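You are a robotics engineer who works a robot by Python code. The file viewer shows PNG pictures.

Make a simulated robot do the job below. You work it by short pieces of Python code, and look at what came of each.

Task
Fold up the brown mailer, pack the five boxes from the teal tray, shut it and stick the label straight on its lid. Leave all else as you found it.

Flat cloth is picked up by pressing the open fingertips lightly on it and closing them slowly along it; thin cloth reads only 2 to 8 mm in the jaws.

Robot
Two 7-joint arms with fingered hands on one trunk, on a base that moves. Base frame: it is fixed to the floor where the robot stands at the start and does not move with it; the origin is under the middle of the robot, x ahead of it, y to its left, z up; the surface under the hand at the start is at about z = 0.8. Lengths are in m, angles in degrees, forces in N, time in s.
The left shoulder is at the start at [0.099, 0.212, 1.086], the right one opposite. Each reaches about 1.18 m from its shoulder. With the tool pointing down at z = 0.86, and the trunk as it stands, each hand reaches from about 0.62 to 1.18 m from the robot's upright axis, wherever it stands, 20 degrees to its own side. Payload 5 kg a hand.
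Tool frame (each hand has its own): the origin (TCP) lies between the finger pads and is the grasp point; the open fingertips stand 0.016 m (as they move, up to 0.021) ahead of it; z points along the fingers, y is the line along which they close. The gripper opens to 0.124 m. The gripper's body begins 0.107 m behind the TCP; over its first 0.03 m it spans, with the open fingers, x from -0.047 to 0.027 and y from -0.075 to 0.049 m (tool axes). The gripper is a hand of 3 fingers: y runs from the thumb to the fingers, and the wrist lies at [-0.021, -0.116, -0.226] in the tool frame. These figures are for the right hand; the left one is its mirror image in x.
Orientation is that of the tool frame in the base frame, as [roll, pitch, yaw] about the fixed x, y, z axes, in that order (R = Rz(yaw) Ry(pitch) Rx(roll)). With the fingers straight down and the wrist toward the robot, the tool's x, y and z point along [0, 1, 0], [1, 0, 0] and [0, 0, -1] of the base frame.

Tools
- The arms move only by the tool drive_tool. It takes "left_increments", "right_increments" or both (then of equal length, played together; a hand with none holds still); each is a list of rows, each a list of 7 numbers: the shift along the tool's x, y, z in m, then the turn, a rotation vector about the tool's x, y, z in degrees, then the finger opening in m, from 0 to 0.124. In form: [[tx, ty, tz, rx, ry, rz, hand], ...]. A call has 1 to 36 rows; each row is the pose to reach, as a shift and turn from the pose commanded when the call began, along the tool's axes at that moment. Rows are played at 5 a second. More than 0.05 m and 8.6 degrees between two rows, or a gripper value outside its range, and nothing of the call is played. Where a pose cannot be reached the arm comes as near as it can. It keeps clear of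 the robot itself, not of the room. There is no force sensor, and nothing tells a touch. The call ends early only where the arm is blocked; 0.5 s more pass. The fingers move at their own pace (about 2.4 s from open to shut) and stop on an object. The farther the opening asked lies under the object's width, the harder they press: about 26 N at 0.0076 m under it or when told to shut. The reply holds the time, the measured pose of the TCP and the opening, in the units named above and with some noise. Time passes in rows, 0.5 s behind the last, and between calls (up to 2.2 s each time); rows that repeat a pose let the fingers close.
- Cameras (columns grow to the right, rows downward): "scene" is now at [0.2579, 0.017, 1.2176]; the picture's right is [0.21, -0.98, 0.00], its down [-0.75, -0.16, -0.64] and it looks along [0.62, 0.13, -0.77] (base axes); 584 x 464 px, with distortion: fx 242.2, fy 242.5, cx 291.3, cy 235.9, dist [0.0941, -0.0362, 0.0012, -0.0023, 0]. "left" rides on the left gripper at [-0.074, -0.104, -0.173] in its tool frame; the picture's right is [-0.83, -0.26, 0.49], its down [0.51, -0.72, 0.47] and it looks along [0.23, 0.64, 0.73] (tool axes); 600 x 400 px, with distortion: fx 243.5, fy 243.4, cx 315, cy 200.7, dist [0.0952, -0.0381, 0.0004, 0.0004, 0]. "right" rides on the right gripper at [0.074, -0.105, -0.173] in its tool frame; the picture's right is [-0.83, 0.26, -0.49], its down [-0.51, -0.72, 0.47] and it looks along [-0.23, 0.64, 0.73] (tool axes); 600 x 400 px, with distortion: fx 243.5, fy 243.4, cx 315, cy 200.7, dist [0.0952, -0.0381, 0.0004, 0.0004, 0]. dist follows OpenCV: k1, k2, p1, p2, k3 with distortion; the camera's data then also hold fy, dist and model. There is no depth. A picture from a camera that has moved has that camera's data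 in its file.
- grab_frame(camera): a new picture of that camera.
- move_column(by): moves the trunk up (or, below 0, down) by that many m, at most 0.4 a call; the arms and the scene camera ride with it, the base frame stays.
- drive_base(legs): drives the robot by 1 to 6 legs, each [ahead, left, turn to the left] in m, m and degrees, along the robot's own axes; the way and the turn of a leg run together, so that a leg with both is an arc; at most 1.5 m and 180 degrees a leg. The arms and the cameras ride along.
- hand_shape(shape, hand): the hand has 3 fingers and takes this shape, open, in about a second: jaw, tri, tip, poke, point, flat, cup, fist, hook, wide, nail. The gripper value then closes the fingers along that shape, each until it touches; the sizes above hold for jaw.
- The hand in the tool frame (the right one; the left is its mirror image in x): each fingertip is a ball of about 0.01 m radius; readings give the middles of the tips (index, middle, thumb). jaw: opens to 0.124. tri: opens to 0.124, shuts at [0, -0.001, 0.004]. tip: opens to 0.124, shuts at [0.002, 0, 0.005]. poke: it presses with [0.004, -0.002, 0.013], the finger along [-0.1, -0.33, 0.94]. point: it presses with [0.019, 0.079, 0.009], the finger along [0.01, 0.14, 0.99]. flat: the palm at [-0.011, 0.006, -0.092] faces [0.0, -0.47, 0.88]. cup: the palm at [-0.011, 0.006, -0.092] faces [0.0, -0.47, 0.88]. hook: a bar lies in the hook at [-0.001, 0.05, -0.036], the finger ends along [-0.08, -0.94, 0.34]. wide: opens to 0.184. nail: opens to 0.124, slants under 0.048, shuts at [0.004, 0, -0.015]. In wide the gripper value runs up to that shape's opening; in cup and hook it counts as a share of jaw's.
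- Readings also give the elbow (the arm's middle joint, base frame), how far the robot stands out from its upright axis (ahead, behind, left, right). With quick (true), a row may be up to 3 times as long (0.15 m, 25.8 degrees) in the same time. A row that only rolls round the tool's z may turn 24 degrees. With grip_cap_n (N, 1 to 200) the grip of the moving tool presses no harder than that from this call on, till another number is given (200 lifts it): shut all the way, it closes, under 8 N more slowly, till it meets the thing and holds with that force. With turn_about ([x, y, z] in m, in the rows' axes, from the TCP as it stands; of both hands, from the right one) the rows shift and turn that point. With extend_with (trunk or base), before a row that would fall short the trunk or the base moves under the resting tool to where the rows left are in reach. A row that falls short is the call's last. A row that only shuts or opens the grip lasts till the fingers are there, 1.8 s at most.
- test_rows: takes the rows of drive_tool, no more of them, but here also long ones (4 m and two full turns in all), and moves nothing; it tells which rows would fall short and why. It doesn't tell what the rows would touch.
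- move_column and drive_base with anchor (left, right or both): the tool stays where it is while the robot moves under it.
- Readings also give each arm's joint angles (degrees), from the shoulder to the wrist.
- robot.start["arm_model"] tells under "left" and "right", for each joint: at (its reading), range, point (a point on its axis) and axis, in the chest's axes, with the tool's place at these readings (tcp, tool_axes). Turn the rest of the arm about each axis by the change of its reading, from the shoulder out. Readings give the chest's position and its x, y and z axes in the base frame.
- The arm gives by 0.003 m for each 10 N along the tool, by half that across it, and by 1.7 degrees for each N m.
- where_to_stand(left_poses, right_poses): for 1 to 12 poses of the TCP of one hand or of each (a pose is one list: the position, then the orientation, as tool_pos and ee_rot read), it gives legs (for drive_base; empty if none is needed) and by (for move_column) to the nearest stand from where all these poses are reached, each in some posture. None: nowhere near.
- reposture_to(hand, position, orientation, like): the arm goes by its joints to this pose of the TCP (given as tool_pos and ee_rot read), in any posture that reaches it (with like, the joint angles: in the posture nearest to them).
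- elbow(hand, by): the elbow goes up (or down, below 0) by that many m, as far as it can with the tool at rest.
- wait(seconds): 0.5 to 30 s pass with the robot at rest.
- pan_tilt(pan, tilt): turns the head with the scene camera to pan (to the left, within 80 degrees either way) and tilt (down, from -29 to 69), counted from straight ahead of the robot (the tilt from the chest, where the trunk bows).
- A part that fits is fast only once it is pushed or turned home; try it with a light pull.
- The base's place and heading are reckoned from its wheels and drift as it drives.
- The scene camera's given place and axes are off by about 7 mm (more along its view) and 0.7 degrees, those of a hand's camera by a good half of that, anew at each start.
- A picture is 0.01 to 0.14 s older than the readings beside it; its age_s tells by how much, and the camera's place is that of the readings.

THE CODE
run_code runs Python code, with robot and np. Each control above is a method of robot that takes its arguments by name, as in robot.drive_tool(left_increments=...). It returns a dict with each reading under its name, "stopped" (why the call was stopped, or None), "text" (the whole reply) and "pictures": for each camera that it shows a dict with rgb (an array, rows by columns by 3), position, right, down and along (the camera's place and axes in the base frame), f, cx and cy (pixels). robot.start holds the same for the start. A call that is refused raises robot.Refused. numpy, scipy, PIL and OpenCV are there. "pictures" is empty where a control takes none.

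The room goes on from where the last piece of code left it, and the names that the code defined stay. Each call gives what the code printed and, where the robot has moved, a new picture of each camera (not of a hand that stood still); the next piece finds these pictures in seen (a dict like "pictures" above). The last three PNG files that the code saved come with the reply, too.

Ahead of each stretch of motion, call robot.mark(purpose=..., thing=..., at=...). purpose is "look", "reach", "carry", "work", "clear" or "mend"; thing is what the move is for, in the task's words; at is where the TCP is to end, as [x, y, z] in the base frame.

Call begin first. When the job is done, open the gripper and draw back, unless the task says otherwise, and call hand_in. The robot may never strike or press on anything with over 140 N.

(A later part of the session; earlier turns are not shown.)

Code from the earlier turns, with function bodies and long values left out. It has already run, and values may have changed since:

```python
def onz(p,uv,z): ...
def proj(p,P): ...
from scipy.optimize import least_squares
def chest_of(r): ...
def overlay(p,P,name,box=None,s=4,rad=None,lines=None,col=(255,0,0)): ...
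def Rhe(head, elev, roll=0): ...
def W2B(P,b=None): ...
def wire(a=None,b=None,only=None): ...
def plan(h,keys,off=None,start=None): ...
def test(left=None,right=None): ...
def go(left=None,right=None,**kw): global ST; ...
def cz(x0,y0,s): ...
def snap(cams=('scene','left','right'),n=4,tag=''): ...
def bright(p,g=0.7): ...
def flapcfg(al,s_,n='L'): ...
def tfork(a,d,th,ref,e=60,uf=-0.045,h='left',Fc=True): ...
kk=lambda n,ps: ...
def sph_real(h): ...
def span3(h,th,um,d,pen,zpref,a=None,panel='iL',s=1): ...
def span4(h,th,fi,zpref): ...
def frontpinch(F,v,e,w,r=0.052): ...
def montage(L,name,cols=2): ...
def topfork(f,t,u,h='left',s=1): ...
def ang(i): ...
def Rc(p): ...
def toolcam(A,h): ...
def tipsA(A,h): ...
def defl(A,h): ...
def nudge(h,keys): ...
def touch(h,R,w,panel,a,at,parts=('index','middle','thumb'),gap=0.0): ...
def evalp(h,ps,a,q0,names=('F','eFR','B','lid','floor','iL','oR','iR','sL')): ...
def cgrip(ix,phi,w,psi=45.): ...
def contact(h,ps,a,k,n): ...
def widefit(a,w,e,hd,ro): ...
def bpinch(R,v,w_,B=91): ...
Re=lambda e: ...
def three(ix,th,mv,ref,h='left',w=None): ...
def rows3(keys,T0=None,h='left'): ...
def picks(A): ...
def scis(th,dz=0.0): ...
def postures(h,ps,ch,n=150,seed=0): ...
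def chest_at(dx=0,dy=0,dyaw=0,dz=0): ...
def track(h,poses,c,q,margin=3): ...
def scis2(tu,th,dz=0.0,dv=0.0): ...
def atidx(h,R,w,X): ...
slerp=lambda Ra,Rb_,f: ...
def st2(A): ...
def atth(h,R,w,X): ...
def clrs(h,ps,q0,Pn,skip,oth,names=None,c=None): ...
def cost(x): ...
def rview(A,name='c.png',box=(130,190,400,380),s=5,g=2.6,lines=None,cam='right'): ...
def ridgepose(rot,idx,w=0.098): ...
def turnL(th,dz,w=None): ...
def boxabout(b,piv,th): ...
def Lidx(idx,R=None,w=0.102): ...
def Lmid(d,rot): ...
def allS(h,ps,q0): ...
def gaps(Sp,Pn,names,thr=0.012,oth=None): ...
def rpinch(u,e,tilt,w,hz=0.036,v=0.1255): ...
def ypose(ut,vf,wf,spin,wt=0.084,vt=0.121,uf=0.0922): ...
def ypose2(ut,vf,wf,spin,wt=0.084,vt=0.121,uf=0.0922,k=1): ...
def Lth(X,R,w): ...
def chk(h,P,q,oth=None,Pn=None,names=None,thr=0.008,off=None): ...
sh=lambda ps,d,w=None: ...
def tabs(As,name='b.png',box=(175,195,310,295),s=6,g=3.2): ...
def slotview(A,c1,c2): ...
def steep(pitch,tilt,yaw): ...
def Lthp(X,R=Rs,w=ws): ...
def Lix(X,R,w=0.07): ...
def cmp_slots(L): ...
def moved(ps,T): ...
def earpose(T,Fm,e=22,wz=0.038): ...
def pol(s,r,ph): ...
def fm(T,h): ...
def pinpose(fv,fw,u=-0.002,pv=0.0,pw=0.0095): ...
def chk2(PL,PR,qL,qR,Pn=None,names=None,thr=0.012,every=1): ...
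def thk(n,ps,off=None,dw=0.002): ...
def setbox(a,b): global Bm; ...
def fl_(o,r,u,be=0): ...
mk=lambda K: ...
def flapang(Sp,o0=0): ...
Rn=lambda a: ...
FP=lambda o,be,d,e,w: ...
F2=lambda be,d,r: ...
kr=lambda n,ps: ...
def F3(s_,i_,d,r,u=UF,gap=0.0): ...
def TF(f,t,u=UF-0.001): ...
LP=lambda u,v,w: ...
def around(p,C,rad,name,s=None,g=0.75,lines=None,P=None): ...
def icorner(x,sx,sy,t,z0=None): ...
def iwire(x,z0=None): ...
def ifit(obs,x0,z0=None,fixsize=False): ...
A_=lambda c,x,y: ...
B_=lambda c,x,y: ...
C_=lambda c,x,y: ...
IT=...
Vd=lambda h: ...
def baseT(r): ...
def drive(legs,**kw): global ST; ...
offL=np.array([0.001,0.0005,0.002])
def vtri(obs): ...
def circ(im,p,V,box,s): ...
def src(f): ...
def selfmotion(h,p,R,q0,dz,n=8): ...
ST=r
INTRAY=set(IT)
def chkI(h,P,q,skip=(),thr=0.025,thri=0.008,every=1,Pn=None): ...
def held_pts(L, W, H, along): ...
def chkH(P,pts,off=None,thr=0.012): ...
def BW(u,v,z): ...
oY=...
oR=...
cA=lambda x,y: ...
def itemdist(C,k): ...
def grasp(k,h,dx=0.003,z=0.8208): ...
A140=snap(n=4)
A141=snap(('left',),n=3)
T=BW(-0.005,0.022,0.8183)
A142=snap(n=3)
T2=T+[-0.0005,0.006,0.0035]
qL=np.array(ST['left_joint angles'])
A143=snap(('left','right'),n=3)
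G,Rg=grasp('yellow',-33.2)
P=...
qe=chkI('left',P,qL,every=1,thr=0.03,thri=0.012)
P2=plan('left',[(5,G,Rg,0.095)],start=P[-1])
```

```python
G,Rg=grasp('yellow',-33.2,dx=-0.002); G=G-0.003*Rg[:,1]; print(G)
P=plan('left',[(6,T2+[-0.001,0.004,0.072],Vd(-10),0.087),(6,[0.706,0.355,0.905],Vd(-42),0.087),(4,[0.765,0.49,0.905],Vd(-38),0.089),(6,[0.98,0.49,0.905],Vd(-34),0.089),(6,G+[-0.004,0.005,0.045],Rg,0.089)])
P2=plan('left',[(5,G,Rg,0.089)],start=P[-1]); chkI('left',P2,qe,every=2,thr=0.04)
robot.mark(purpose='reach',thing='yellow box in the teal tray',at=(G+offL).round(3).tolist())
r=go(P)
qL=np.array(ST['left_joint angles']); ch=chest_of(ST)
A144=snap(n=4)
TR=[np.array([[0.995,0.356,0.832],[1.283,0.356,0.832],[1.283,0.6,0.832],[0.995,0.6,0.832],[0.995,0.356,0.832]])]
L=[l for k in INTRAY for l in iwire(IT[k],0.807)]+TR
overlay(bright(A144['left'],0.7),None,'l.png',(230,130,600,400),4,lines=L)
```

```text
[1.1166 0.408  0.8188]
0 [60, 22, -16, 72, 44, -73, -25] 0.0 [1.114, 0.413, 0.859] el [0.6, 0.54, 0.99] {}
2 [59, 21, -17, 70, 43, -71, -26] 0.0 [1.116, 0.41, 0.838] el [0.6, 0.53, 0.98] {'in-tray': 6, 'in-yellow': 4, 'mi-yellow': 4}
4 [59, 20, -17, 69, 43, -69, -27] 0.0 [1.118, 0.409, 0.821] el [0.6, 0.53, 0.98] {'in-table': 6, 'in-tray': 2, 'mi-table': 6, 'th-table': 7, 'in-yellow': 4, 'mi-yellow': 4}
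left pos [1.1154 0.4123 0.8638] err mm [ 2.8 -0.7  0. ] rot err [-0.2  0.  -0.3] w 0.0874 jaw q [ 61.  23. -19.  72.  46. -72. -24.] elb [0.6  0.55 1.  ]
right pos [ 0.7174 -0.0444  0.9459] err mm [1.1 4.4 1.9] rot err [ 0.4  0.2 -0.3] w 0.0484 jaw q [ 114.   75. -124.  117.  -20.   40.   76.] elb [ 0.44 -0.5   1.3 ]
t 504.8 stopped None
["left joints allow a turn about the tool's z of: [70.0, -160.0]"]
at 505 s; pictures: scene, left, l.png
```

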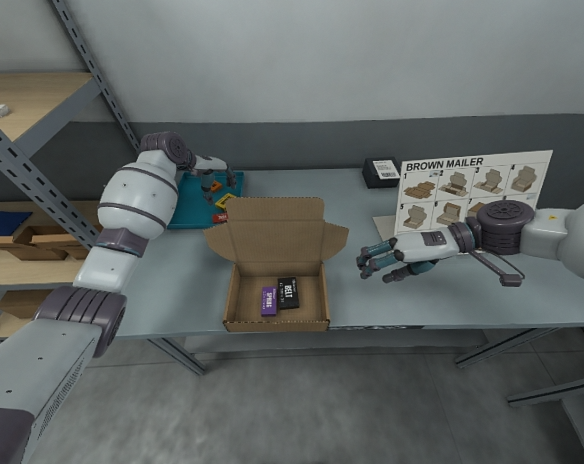

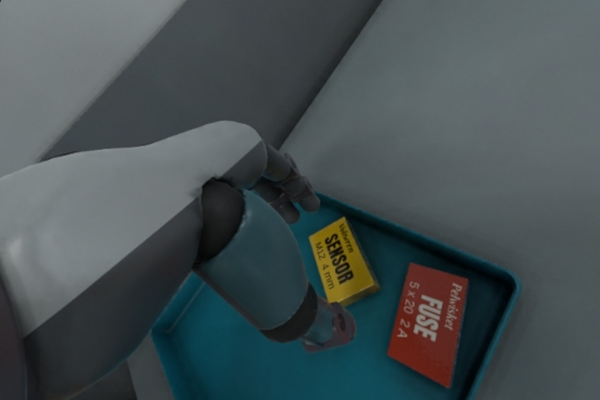

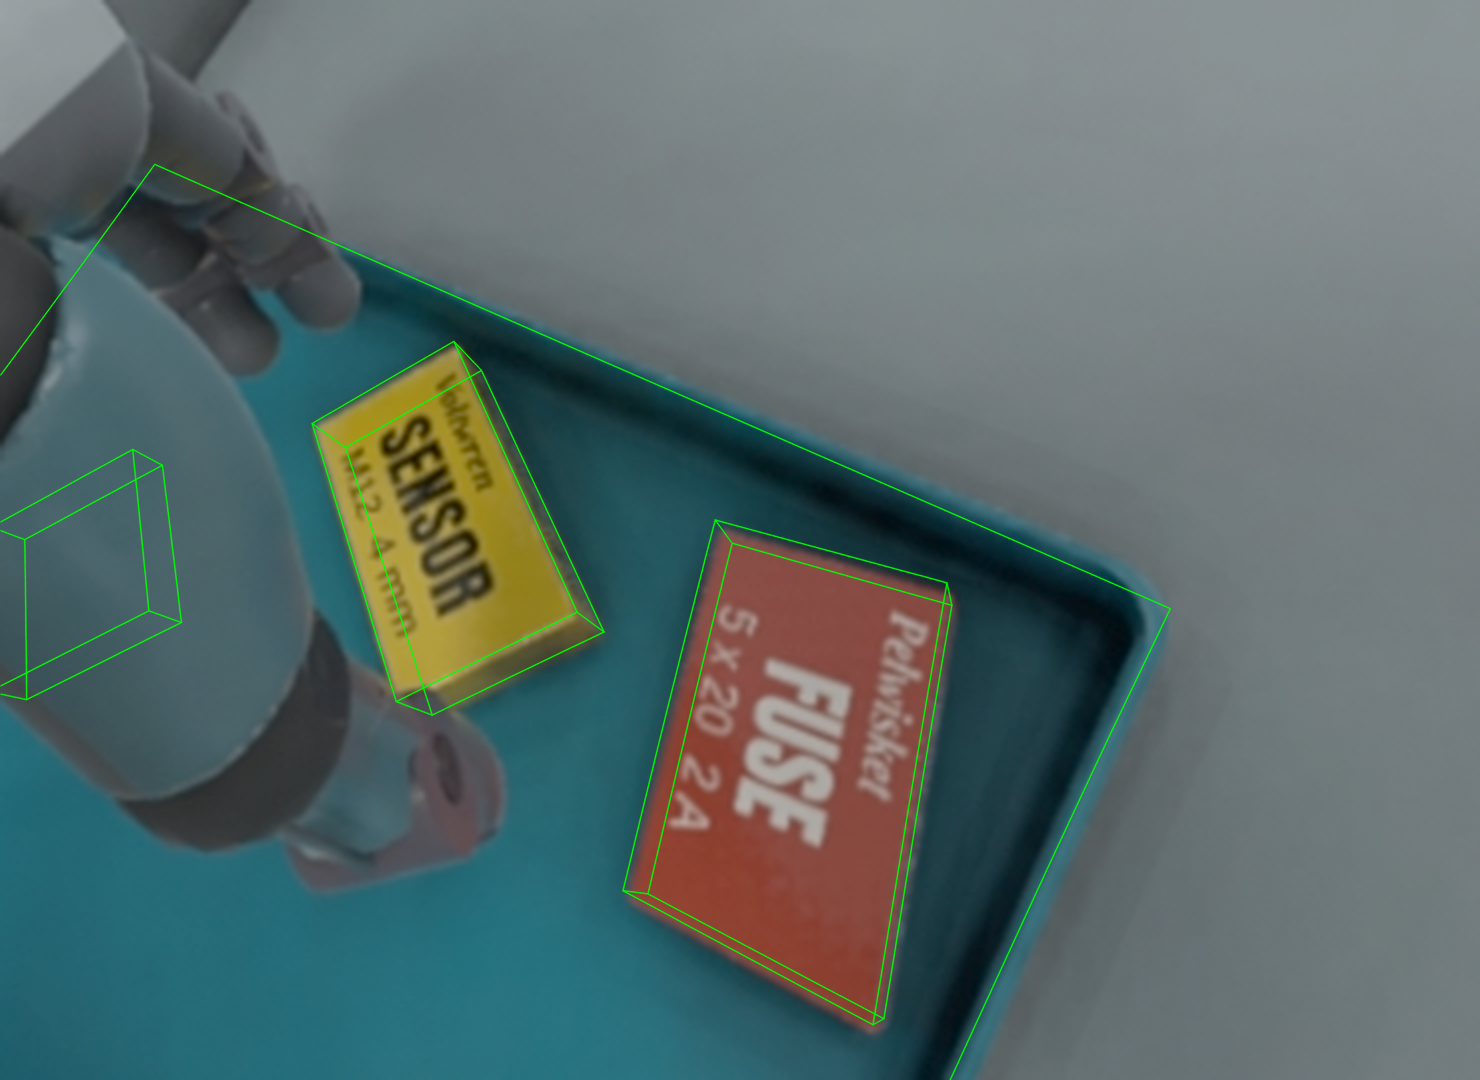

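```python
G=G+[-0.001,0.001,0.001]
P2=plan('left',[(5,G,Rg,0.089)])+[[G,Rg,0.06]]*2
r=go(P2); print(ST['left_fingertips'])
T=BW(-0.004,0.078,0.8183)
robot.mark(purpose='carry',thing='yellow box into the mailer',at=(T+offL).round(3).tolist())
P=plan('left',[(4,G+[-0.008,0.008,0.045],Rg,None)])
r=go(P); print(ST['left_fingertips'])
qL=np.array(ST['left_joint angles']); ch=chest_of(ST)
A145=snap(('left',),n=3)
INTRAY.discard('yellow')
f2=around(A144['scene'],np.array([0.72,0.19,0.815]),0.14,'s.png',g=0.7,lines=wire(only=['floor']))
p,R=toolcam(A145,'left'); c=p-0.002*R[:,0]
f=around(A145['left'],p,0.07,'l.png',g=0.6,lines=iwire(np.r_[c[:2],-33.2,IT['yellow'][3:]],p[2]-0.0145))
```

```text
left pos [1.1178 0.4101 0.8207] err mm [2.2 1.1 0.9] rot err [-0.2  0.  -0.3] w 0.066 jaw q [ 60.  22. -19.  68.  46. -68. -26.] elb [0.6  0.54 0.99]
right pos [ 0.7178 -0.0448  0.9456] err mm [1.5 4.  1.6] rot err [ 0.4  0.3 -0.2] w 0.0484 jaw q [ 114.   75. -124.  117.  -20.   40.   76.] elb [ 0.44 -0.5   1.3 ]
t 508.0 stopped None
["left joints allow a turn about the tool's z of: [60.0, -150.0]"]
[[-0.0078, 0.0428, 0.0047], [0.016, 0.0438, 0.0051], [-0.0004, -0.0464, 0.0028]]
left pos [1.1078 0.4168 0.8666] err mm [ 0.2 -0.2  1.8] rot err [-0.2  0.  -0.3] w 0.0666 jaw q [ 60.  24. -18.  74.  46. -73. -24.] elb [0.59 0.56 0.99]
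right pos [ 0.7177 -0.0447  0.9455] err mm [1.4 4.1 1.5] rot err [ 0.4  0.3 -0.2] w 0.0484 jaw q [ 114.   75. -124.  117.  -20.   40.   76.] elb [ 0.44 -0.5   1.3 ]
t 509.4 stopped None
["left joints allow a turn about the tool's z of: [70.0, -170.0]"]
[[-0.009, 0.0432, 0.0051], [0.0147, 0.044, 0.0047], [0.0006, -0.0461, 0.0038]]
s.png (232, 260, 326, 334) 14
l.png (235, 188, 397, 316) 8
at 509 s; pictures: scene, left, s.png, l.png
```

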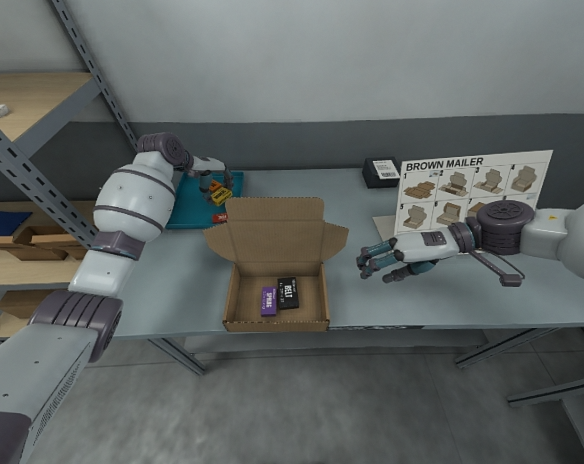

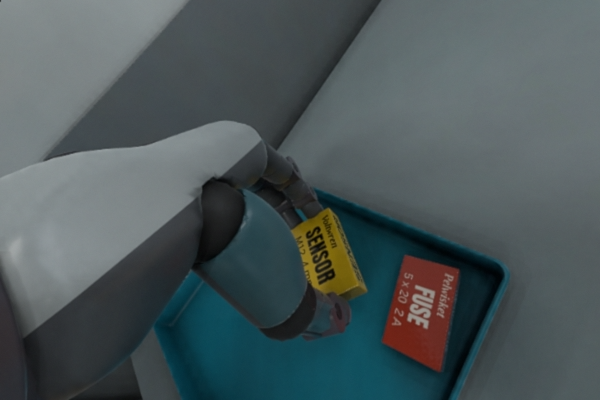

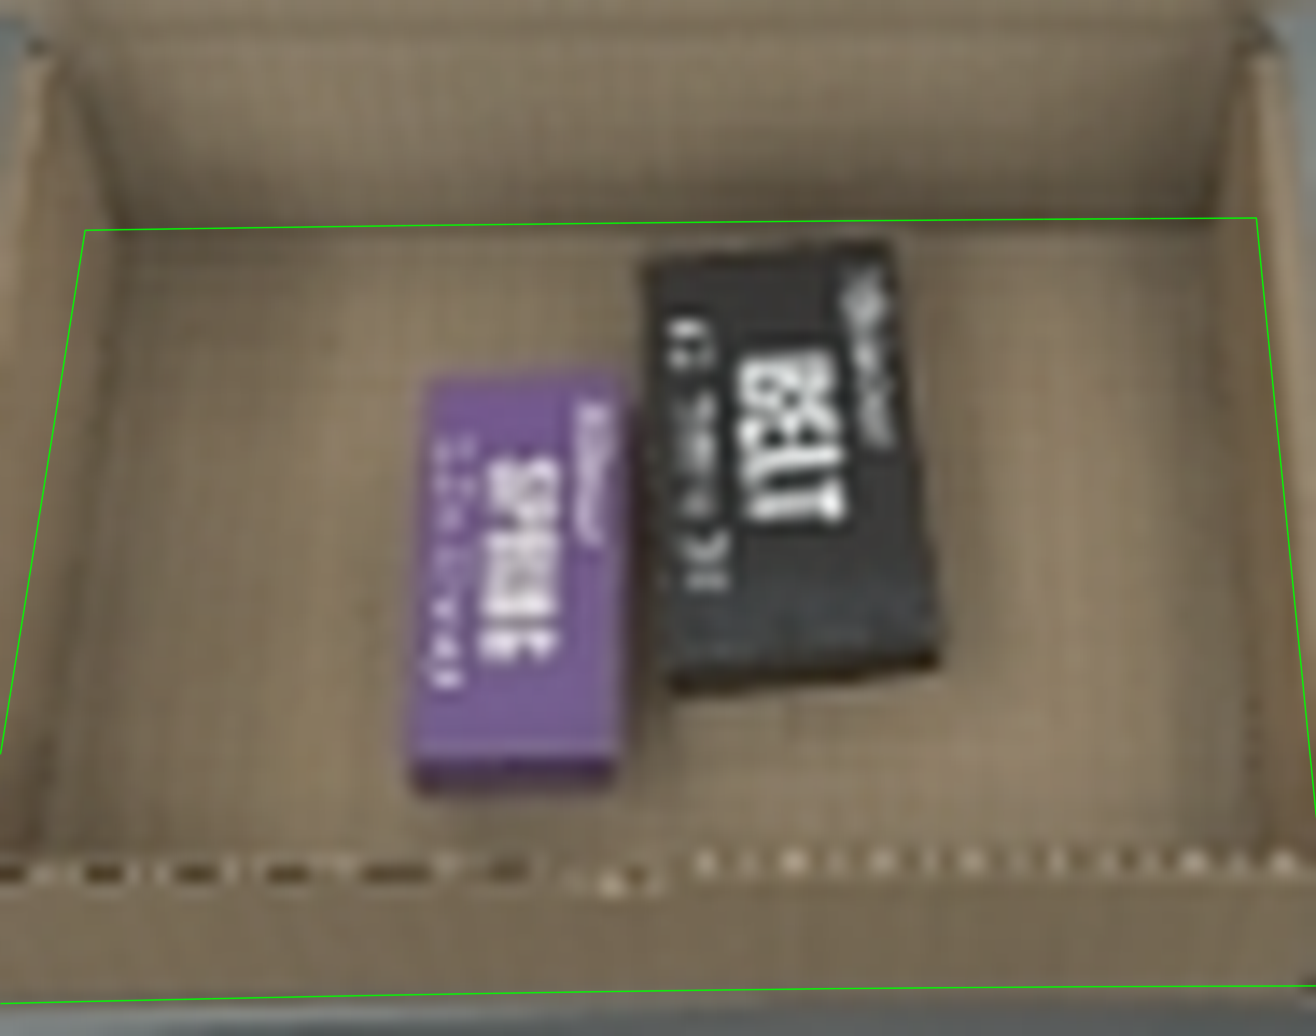

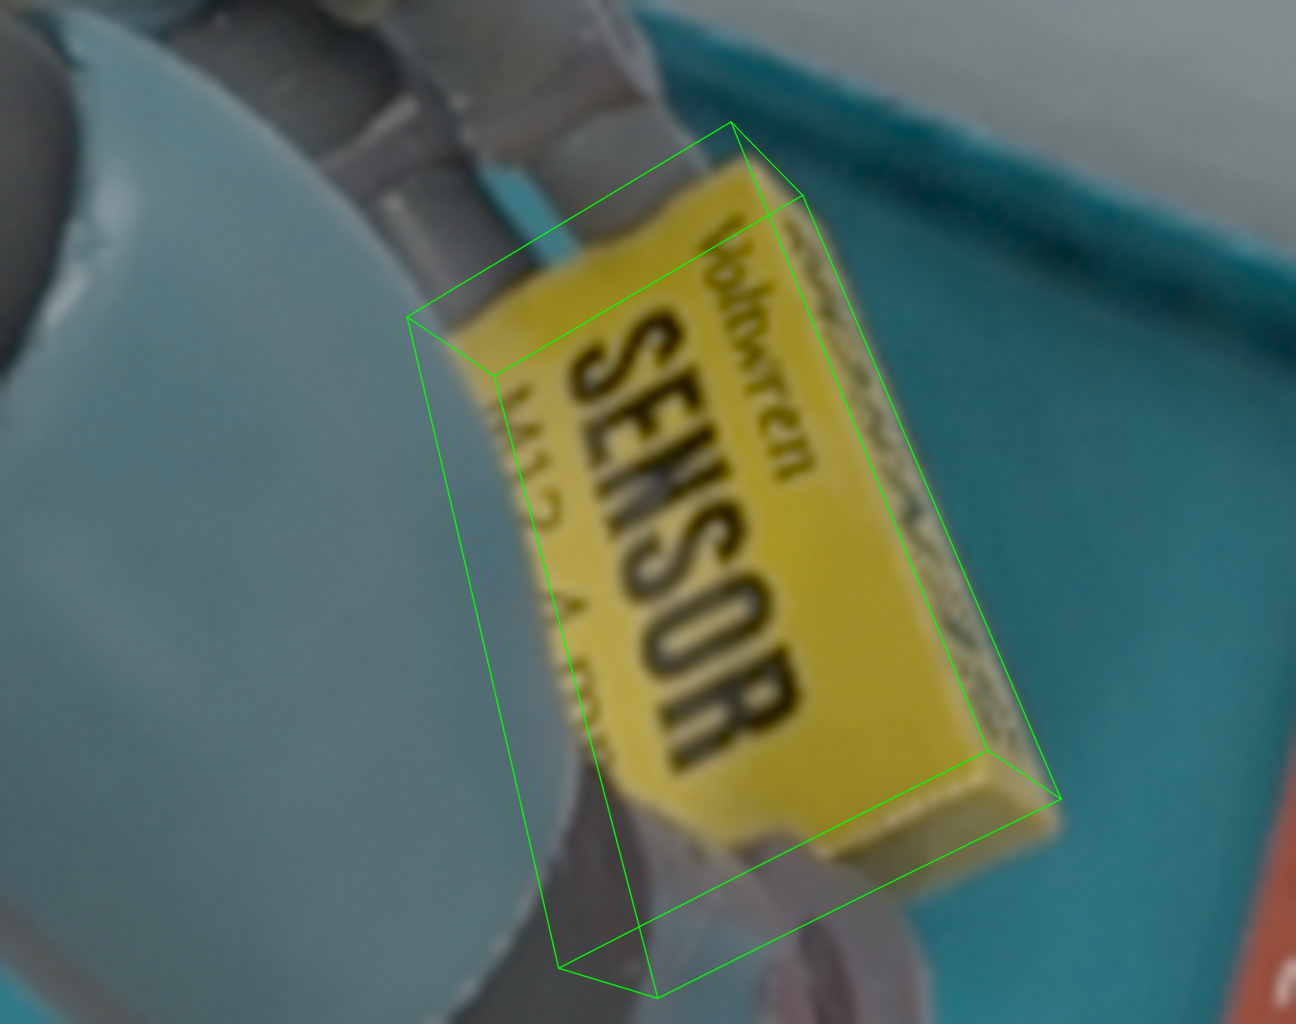

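```python
for uv in [(425,375),(628,370),(622,748),(405,755)]: print('purple',W2B(onz(A144['scene'],f2(*uv),0.8217)).round(4))
for uv in [(640,262),(890,238),(942,645),(668,675)]: print('black',W2B(onz(A144['scene'],f2(*uv),0.8212)).round(4))
for uv in [(118,232),(1213,222),(45,840),(1268,840)]: print('floor',W2B(onz(A144['scene'],f2(*uv),0.8027)).round(4))
T=BW(-0.003,0.079,0.8185)
P=plan('left',[(4,[1.0,0.485,0.895],Vd(-34),None),(6,[0.765,0.485,0.902],Vd(-38),None),(4,[0.707,0.365,0.905],Vd(-38),None),(5,T+[-0.001,0.002,0.079],Vd(-8),None),(7,T,Vd(0),None)])
chkI('left',[[p,R,0.075] for p,R,w in P],qL,every=1,thri=0.012); chkH(P,held_pts(.075,.045,.02,True)+[-0.002,-0.002,-0.002]); test(P)
```

```text
purple [0.0355 0.0492 0.019 ]
purple [0.0361 0.0072 0.019 ]
purple [-0.0434  0.0055  0.019 ]
purple [-0.0441  0.047   0.019 ]
black [0.0615 0.0056 0.0185]
black [ 0.0667 -0.0477  0.0185]
black [-0.0234 -0.0565  0.0185]
black [-0.0289 -0.0029  0.0185]
floor [ 0.0811  0.1216 -0.    ]
floor [ 0.0807 -0.1195  0.    ]
floor [-0.0517  0.1176 -0.    ]
floor [-0.0547 -0.1193  0.    ]
0 [58, 27, -17, 78, 48, -75, -23] 0.0 [1.085, 0.442, 0.877] el [0.58, 0.58, 0.99] {}
1 [55, 30, -15, 83, 49, -76, -22] 0.0 [1.06, 0.463, 0.886] el [0.55, 0.6, 0.98] {}
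2 [52, 32, -13, 88, 51, -78, -22] 0.0 [1.031, 0.479, 0.893] el [0.53, 0.62, 0.98] {}
3 [48, 34, -11, 93, 52, -79, -20] 0.0 [1.001, 0.486, 0.897] el [0.51, 0.63, 0.97] {}
4 [44, 36, -10, 99, 53, -79, -19] 0.0 [0.965, 0.486, 0.899] el [0.48, 0.65, 0.97] {}
5 [38, 39, -8, 105, 55, -80, -17] 0.0 [0.921, 0.486, 0.9] el [0.44, 0.67, 0.96] {}
6 [32, 41, -5, 112, 57, -80, -15] 0.0 [0.875, 0.486, 0.901] el [0.4, 0.68, 0.96] {}
7 [26, 43, -1, 118, 58, -79, -15] 0.0 [0.831, 0.486, 0.902] el [0.36, 0.7, 0.96] {}
8 [20, 44, 2, 122, 59, -79, -14] 0.0 [0.793, 0.486, 0.903] el [0.32, 0.7, 0.97] {}
9 [16, 44, 5, 126, 60, -79, -14] 0.0 [0.766, 0.486, 0.904] el [0.3, 0.71, 0.97] {}
10 [14, 44, 6, 129, 58, -79, -12] 0.0 [0.745, 0.471, 0.905] el [0.28, 0.71, 0.96] {}
11 [13, 42, 4, 133, 55, -80, -9] 0.0 [0.727, 0.437, 0.906] el [0.28, 0.7, 0.95] {}
12 [14, 40, -1, 137, 50, -82, -5] 0.0 [0.713, 0.397, 0.907] el [0.29, 0.68, 0.94] {}
13 [16, 38, -5, 138, 46, -84, -2] 0.0 [0.708, 0.366, 0.907] el [0.3, 0.66, 0.93] {}
14 [18, 35, -8, 140, 41, -86, 2] 0.0 [0.708, 0.342, 0.907] el [0.31, 0.64, 0.91] {}
15 [19, 31, -12, 141, 32, -90, 9] 0.0 [0.709, 0.317, 0.905] el [0.31, 0.61, 0.89] {}
16 [29, 43, -29, 141, 28, -86, 33] 0.004 [0.71, 0.296, 0.903] el [0.37, 0.68, 0.96] {}
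17 [49, 52, -54, 141, 25, -85, 58] 0.006 [0.711, 0.281, 0.9] el [0.46, 0.73, 1.04] {}
18 [64, 55, -72, 141, 24, -85, 72] 0.005 [0.712, 0.275, 0.898] el [0.51, 0.74, 1.1] {}
19 [88, 55, -99, 141, 24, -80, 88] 0.003 [0.712, 0.274, 0.893] el [0.56, 0.74, 1.19] {}
20 [87, 54, -100, 141, 22, -82, 91] 0.0 [0.712, 0.274, 0.885] el [0.57, 0.74, 1.18] {'mi-lid': 12}
21 [86, 54, -101, 140, 20, -82, 92] 0.0 [0.713, 0.273, 0.876] el [0.57, 0.74, 1.18] {'mi-lid': 11}
22 [85, 53, -101, 139, 19, -83, 94] 0.0 [0.713, 0.273, 0.864] el [0.57, 0.73, 1.17] {'mi-lid': 10}
23 [84, 53, -102, 138, 18, -83, 95] 0.0 [0.713, 0.273, 0.85] el [0.57, 0.73, 1.16] {'mi-lid': 9, 'th-F': 12}
24 [83, 52, -102, 137, 16, -82, 96] 0.0 [0.713, 0.273, 0.835] el [0.57, 0.73, 1.15] {'mi-B': 8, 'mi-lid': 8, 'th-F': 11}
25 [81, 52, -103, 136, 14, -82, 96] 0.0 [0.713, 0.273, 0.818] el [0.57, 0.72, 1.15] {'in-floor': 1, 'mi-floor': 1, 'mi-B': 6, 'mi-lid': 9, 'mi-sL': 12, 'mi-iL': 12, 'th-floor': 1, 'th-F': 11, 'in-table': 3, 'mi-table': 3, 'th-table': 4}
held 17 {'sL': 11, 'iL': 11}
held 25 {'floor': 1}
left 26 rows, max step [0.046 8.44 ]
every row is in reach
left fingertips at the last pose, as now bent (base frame): [[0.756, 0.264, 0.812], [0.757, 0.288, 0.812], [0.667, 0.273, 0.813]]
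at 509 s; pictures: scene
```

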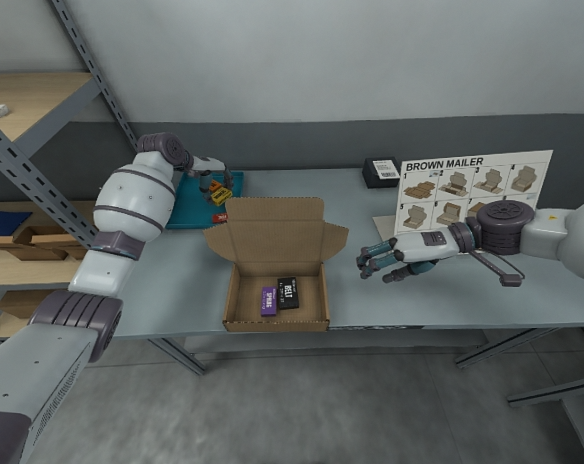

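```python
P=plan('left',[(4,[1.0,0.485,0.895],Vd(-34),None),(6,[0.765,0.485,0.902],Vd(-38),None),(4,[0.705,0.365,0.905],Rhe(-38,92,0),None),(5,T+[-0.005,0.001,0.079],Rhe(-10,96,0),None),(7,T,Vd(0),None)])
q=qL
for ps in P[:10]: _,q,_=allS('left',ps,q)
chkI('left',[[p,R,0.075] for p,R,w in P[10:]],q,every=1,thri=0.012); chkH(P,held_pts(.075,.045,.02,True)+[-0.002,-0.002,-0.002]); test(P)
```

```text
0 [14, 44, 6, 129, 58, -79, -12] 0.0 [0.745, 0.471, 0.905] el [0.28, 0.7, 0.96] {}
1 [14, 42, 3, 133, 54, -81, -8] 0.0 [0.725, 0.437, 0.906] el [0.28, 0.7, 0.95] {}
2 [15, 40, -1, 137, 50, -84, -4] 0.0 [0.711, 0.397, 0.907] el [0.29, 0.68, 0.94] {}
3 [18, 38, -6, 138, 46, -86, -1] 0.0 [0.706, 0.366, 0.907] el [0.31, 0.66, 0.93] {}
4 [20, 35, -10, 139, 41, -89, 3] 0.0 [0.706, 0.341, 0.907] el [0.32, 0.64, 0.92] {}
5 [22, 32, -14, 140, 33, -94, 10] 0.0 [0.706, 0.317, 0.905] el [0.34, 0.61, 0.9] {}
6 [24, 27, -18, 140, 25, -98, 17] 0.0 [0.707, 0.295, 0.903] el [0.35, 0.58, 0.88] {}
7 [25, 24, -21, 140, 18, -102, 22] 0.0 [0.707, 0.28, 0.9] el [0.35, 0.55, 0.87] {}
8 [25, 22, -22, 140, 13, -104, 25] 0.0 [0.708, 0.274, 0.898] el [0.35, 0.54, 0.87] {'mi-lid': 12}
9 [24, 22, -23, 140, 11, -104, 27] 0.0 [0.709, 0.274, 0.893] el [0.35, 0.54, 0.86] {'mi-lid': 11}
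10 [23, 22, -23, 139, 9, -103, 28] 0.0 [0.709, 0.273, 0.885] el [0.34, 0.53, 0.86] {'mi-lid': 10}
11 [22, 21, -24, 139, 7, -102, 30] 0.0 [0.71, 0.273, 0.876] el [0.33, 0.53, 0.86] {'mi-lid': 10}
12 [21, 21, -24, 138, 4, -100, 31] 0.0 [0.711, 0.273, 0.864] el [0.32, 0.53, 0.86] {'mi-lid': 9}
13 [19, 22, -25, 138, 2, -97, 32] 0.0 [0.711, 0.273, 0.85] el [0.31, 0.53, 0.86] {'mi-B': 12, 'mi-lid': 8, 'th-F': 12}
14 [17, 22, -25, 137, 0, -93, 33] 0.0 [0.712, 0.273, 0.835] el [0.29, 0.54, 0.86] {'mi-B': 7, 'mi-lid': 7, 'th-F': 11}
15 [15, 22, -26, 136, -2, -89, 34] 0.0 [0.713, 0.273, 0.818] el [0.28, 0.54, 0.86] {'in-floor': 1, 'mi-floor': 1, 'mi-B': 6, 'mi-lid': 9, 'mi-sL': 12, 'mi-iL': 12, 'th-floor': 1, 'th-F': 11, 'in-table': 3, 'mi-table': 3, 'th-table': 4}
held 25 {'floor': 1}
left 26 rows, max step [0.046 7.821]
every row is in reach
left fingertips at the last pose, as now bent (base frame): [[0.756, 0.264, 0.812], [0.757, 0.288, 0.812], [0.667, 0.273, 0.813]]
at 509 s; pictures: scene
```

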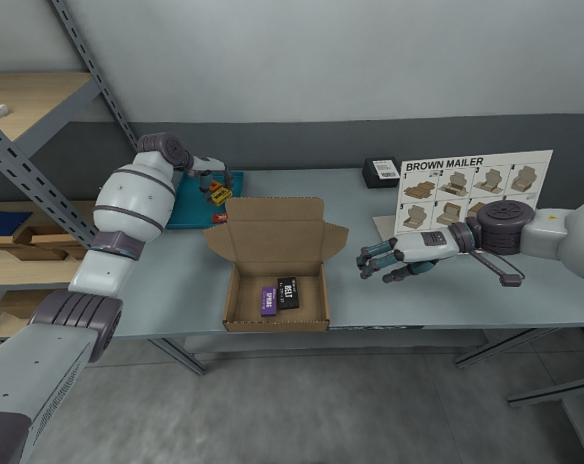

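```python
T=BW(-0.005,0.0805,0.8188)
P=plan('left',[(4,[1.0,0.485,0.895],Vd(-34),None),(6,[0.765,0.485,0.902],Vd(-38),None),(4,[0.705,0.365,0.905],Rhe(-38,92,0),None),(5,T+[-0.004,0.0,0.079],Rhe(-10,96,0),None),(7,T,Vd(0),None)])
r=go(P)
ez=ST['left_tool_pos'][2]-T[2]
if not r['stopped'] and ez<0.0045 and ST['left_width']>0.063:
    robot.mark(purpose='clear',thing='yellow box in the mailer',at=(T+offL+[0,0,0.08]).round(3).tolist())
    r=go([[T,Vd(0),0.084]]*2)
qL=np.array(ST['left_joint angles']); ch=chest_of(ST)
A146=snap(n=3)
```

```text
left pos [0.7094 0.2749 0.8197] err mm [-0.6  1.1  2.9] rot err [ 0.2 -0.  -0.2] w 0.0589 jaw q [ 15.  22. -25. 136.  -2. -89.  33.] elb [0.27 0.54 0.86]
right pos [ 0.7173 -0.0448  0.9459] err mm [1.  4.  1.9] rot err [ 0.4  0.2 -0.3] w 0.0484 jaw q [ 114.   75. -124.  117.  -20.   40.   76.] elb [ 0.44 -0.5   1.3 ]
t 515.0 stopped None
["left joints allow a turn about the tool's z of: [280.0, -90.0]"]
at 515 s; pictures: scene, left
```

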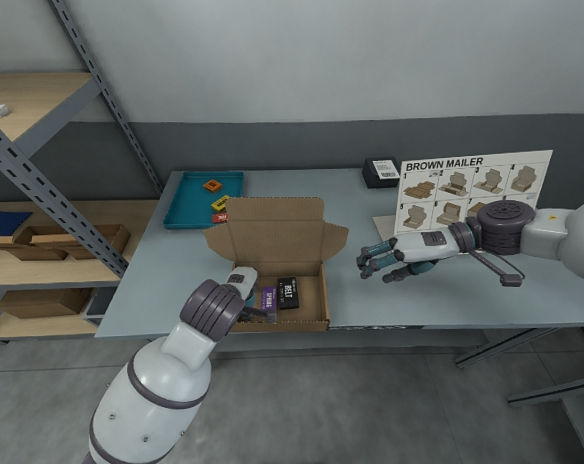

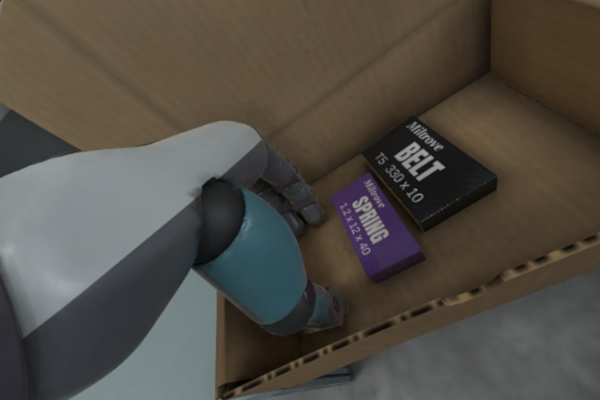

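```python
f=around(A146['scene'],np.array([1.12,0.46,0.81]),0.17,'s.png',g=0.7,lines=iwire(IT['red'],0.807))
c5=cz(230,130,4); c6=cz(200,60,3); p4=A144['left']; p0=A140['left']
oR2=[o for o in oR if o[0] is not oR[-1][0]]+[(p4,(1,1,1),c5(722,528)),(p4,(1,-1,1),c5(952,590)),(p4,(-1,-1,1),c5(879,1038)),(p4,(-1,1,1),c5(627,903))]
oY2=oY[:5]+[(p4,(1,1,1),c5(315,428)),(p4,(1,-1,1),c5(457,346)),(p4,(-1,-1,1),c5(573,608)),(p4,(-1,-1,0),c5(604,632)),(p4,(-1,1,1),c5(397,697))]
def ifit2(obs,x0,z0=0.806):
    f=lambda d:np.concatenate([proj(p,icorner(d[:6],*c,d[6]))[0]-uv for p,c,uv in obs])
    s=least_squares(f,np.r_[x0,z0],x_scale=[1e-3,1e-3,1,1e-3,1e-3,1e-3,1e-3]); print(s.x.round(4).tolist(),'top',round(s.x[5]+s.x[6],4),np.linalg.norm(s.fun.reshape(-1,2),axis=1).round(1)); return s.x
xr=ifit2(oR2,IT['red']); xy=ifit2(oY2,IT['yellow'])
c7=cz(235,188,8)
oh=[(A145['left'],(1,-1,1),c7(750,156)),(A145['left'],(-1,-1,1),c7(988,772)),(A145['left'],(-1,-1,0),c7(1064,828)),(A145['left'],(1,1,1),c7(445,337))]
p,R=toolcam(A145,'left')
g=lambda d:np.concatenate([proj(pp,icorner(np.r_[d[:3],xy[3:6]],*c,d[3]))[0]-uv for pp,c,uv in oh])
s=least_squares(g,np.r_[p[:2],-33,p[2]-0.015],x_scale=[1e-3,1e-3,1,1e-3]); print('yellow in hand',s.x.round(4),s.fun.round(1),'top-TCP',s.x[3]+xy[5]-p[2])
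oh=[(A141['left'],(1,-1,1),c7(680,130)),(A141['left'],(-1,-1,1),c7(905,795)),(A141['left'],(-1,-1,0),c7(998,845)),(A141['left'],(1,1,1),c7(420,285))]
p,R=toolcam(A141,'left'); xp=np.array([0.079,0.040,0.0205])
g=lambda d:np.concatenate([proj(pp,icorner(np.r_[d[:3],xp],*c,d[3]))[0]-uv for pp,c,uv in oh])
s=least_squares(g,np.r_[p[:2],-9,p[2]-0.015],x_scale=[1e-3,1e-3,1,1e-3]); print('purple in hand',s.x.round(4),s.fun.round(1),'top-TCP',s.x[3]+xp[2]-p[2])
around(A140['left'],np.array([1.215,0.477,0.815]),0.05,'l.png',g=0.6)
```

```text
s.png (171, 170, 253, 234) 17
[1.0321, 0.4062, -76.4952, 0.0704, 0.0394, 0.0151, 0.81] top 0.8251 [0.8 0.1 0.9 0.7 1.4 0.3 1.2 1.1 0.9 1.1 1.3 0.7 1.4 0.9]
[1.1184, 0.4053, -33.2978, 0.0732, 0.0449, 0.0189, 0.807] top 0.8259 [1.2 0.2 0.9 0.4 0.3 0.4 0.4 0.8 0.6 0.4]
yellow in hand [  1.1053   0.4168 -34.8609   0.8459] [ 1.   0.2  0.2  0.5 -0.3 -0.8 -0.9  0.2] top-TCP -0.0013557665531733765
purple in hand [  1.1876   0.5551 -11.9098   0.848 ] [ 1.3  0.   0.4  0.  -0.6 -0.3 -1.2  0.3] top-TCP 0.0010922647263967855
l.png (341, 168, 431, 240) 15
at 515 s; pictures: s.png, l.png
```

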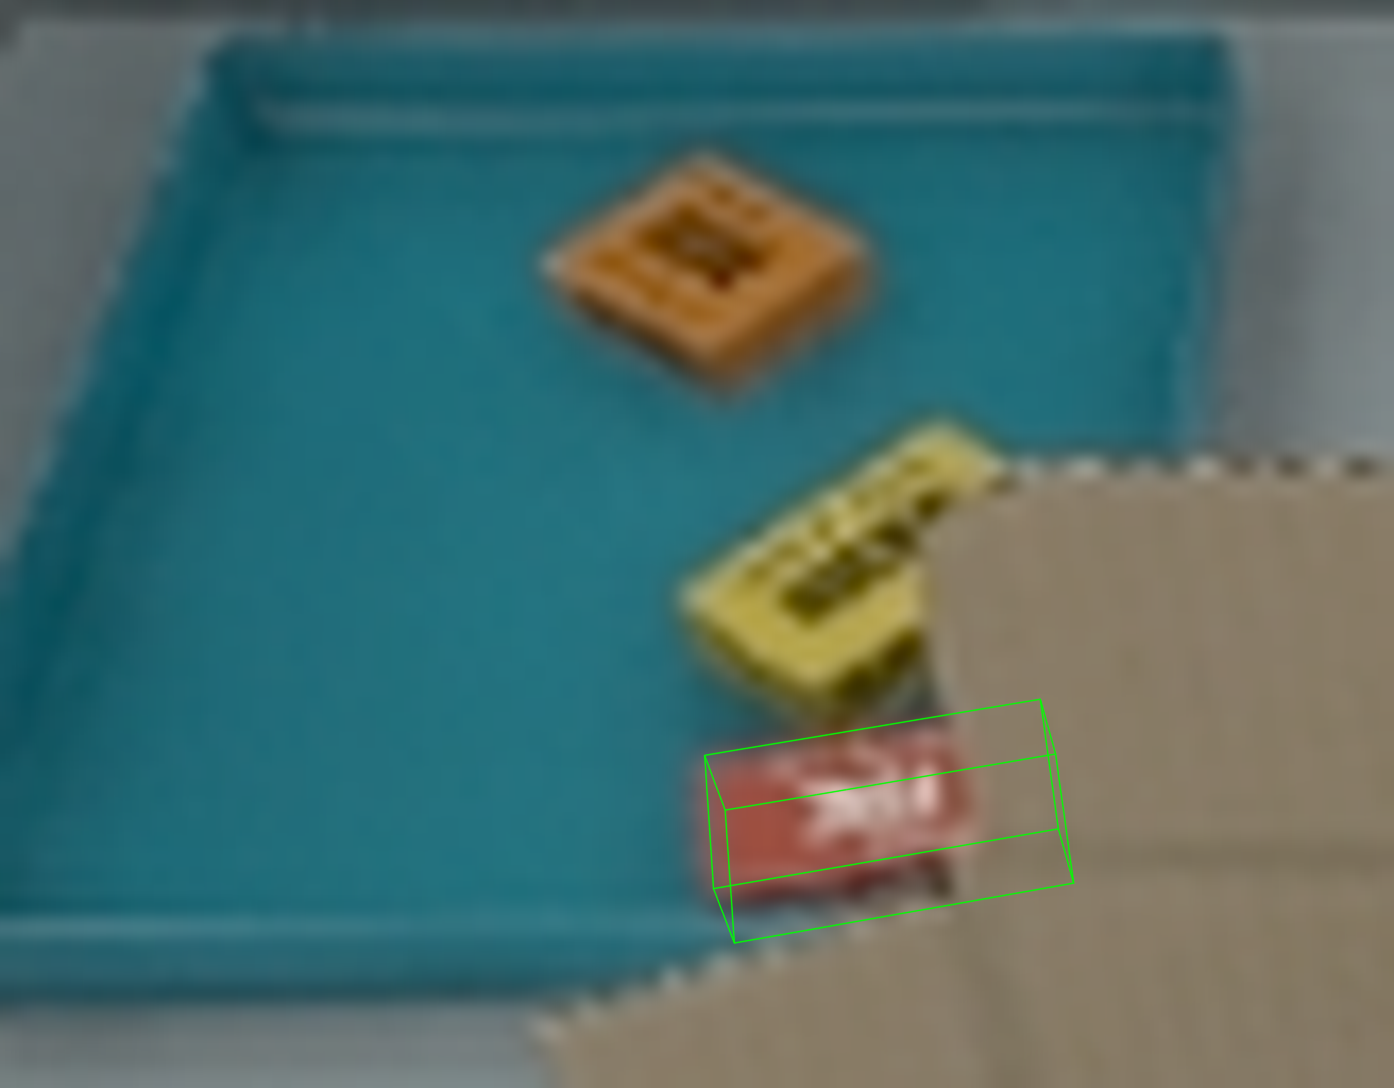

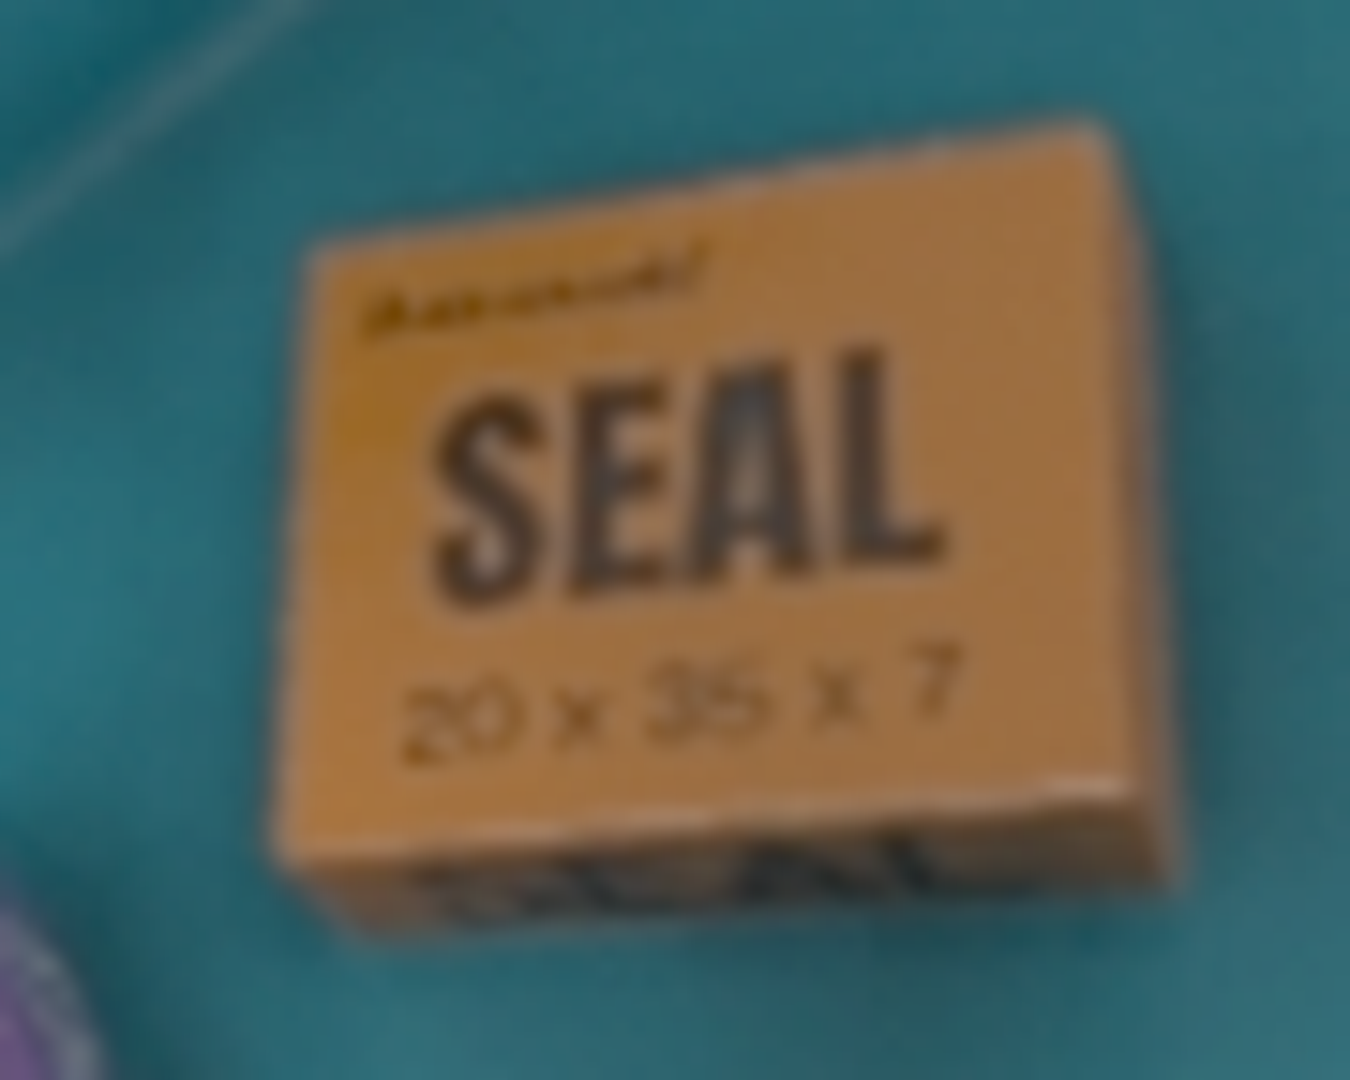

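```python
p,R=toolcam(A146,'left')
around(A146['right'],p+[0,0,0.02],0.075,'r.png',g=0.55,P=tipsA(A146,'left'))
p,R=toolcam(A142,'left')
around(A142['right'],p+[0,0,0.02],0.075,'r2.png',g=0.55,P=tipsA(A142,'left'))
c8=cz(341,168,15)
oO2=[(p0,(1,-1,1),c8(308,243)),(p0,(-1,-1,1),c8(1103,115)),(p0,(-1,1,1),c8(1135,797)),(p0,(1,1,1),c8(270,865)),(p0,(-1,1,0),c8(1185,890)),(p0,(1,1,0),c8(360,940)),(p0,(-1,-1,0),c8(1148,235))]
for z0 in (0.803,0.806): ifit(oO2,IT['orange'],z0=z0)
sc=A146['scene']
oY3=[(sc,(1,1,1),f(938,415)),(sc,(-1,1,1),f(676,600)),(sc,(-1,-1,1),f(818,686)),(sc,(-1,-1,0),f(835,735)),(sc,(-1,1,0),f(697,645))]
xy3=ifit(oY3,np.r_[1.10,0.42,-42,0.074,0.045,0.019],z0=0.807,fixsize=True)
```

```text
r.png (250, 169, 316, 221) 21
r2.png (245, 176, 319, 234) 18
[1.2171, 0.4753, 53.5, 0.0558, 0.051, 0.0157] res [0.4 0.1 0.3 0.5 0.3 0.6 0.2]
[1.2153, 0.4757, 53.5, 0.0551, 0.0504, 0.0155] res [0.4 0.1 0.3 0.5 0.3 0.6 0.2]
[1.1076, 0.4177, -39.2464, 0.074, 0.045, 0.019] res [0.2 0.6 0.4 0.4 0.5]
at 515 s; pictures: r.png, r2.png
```

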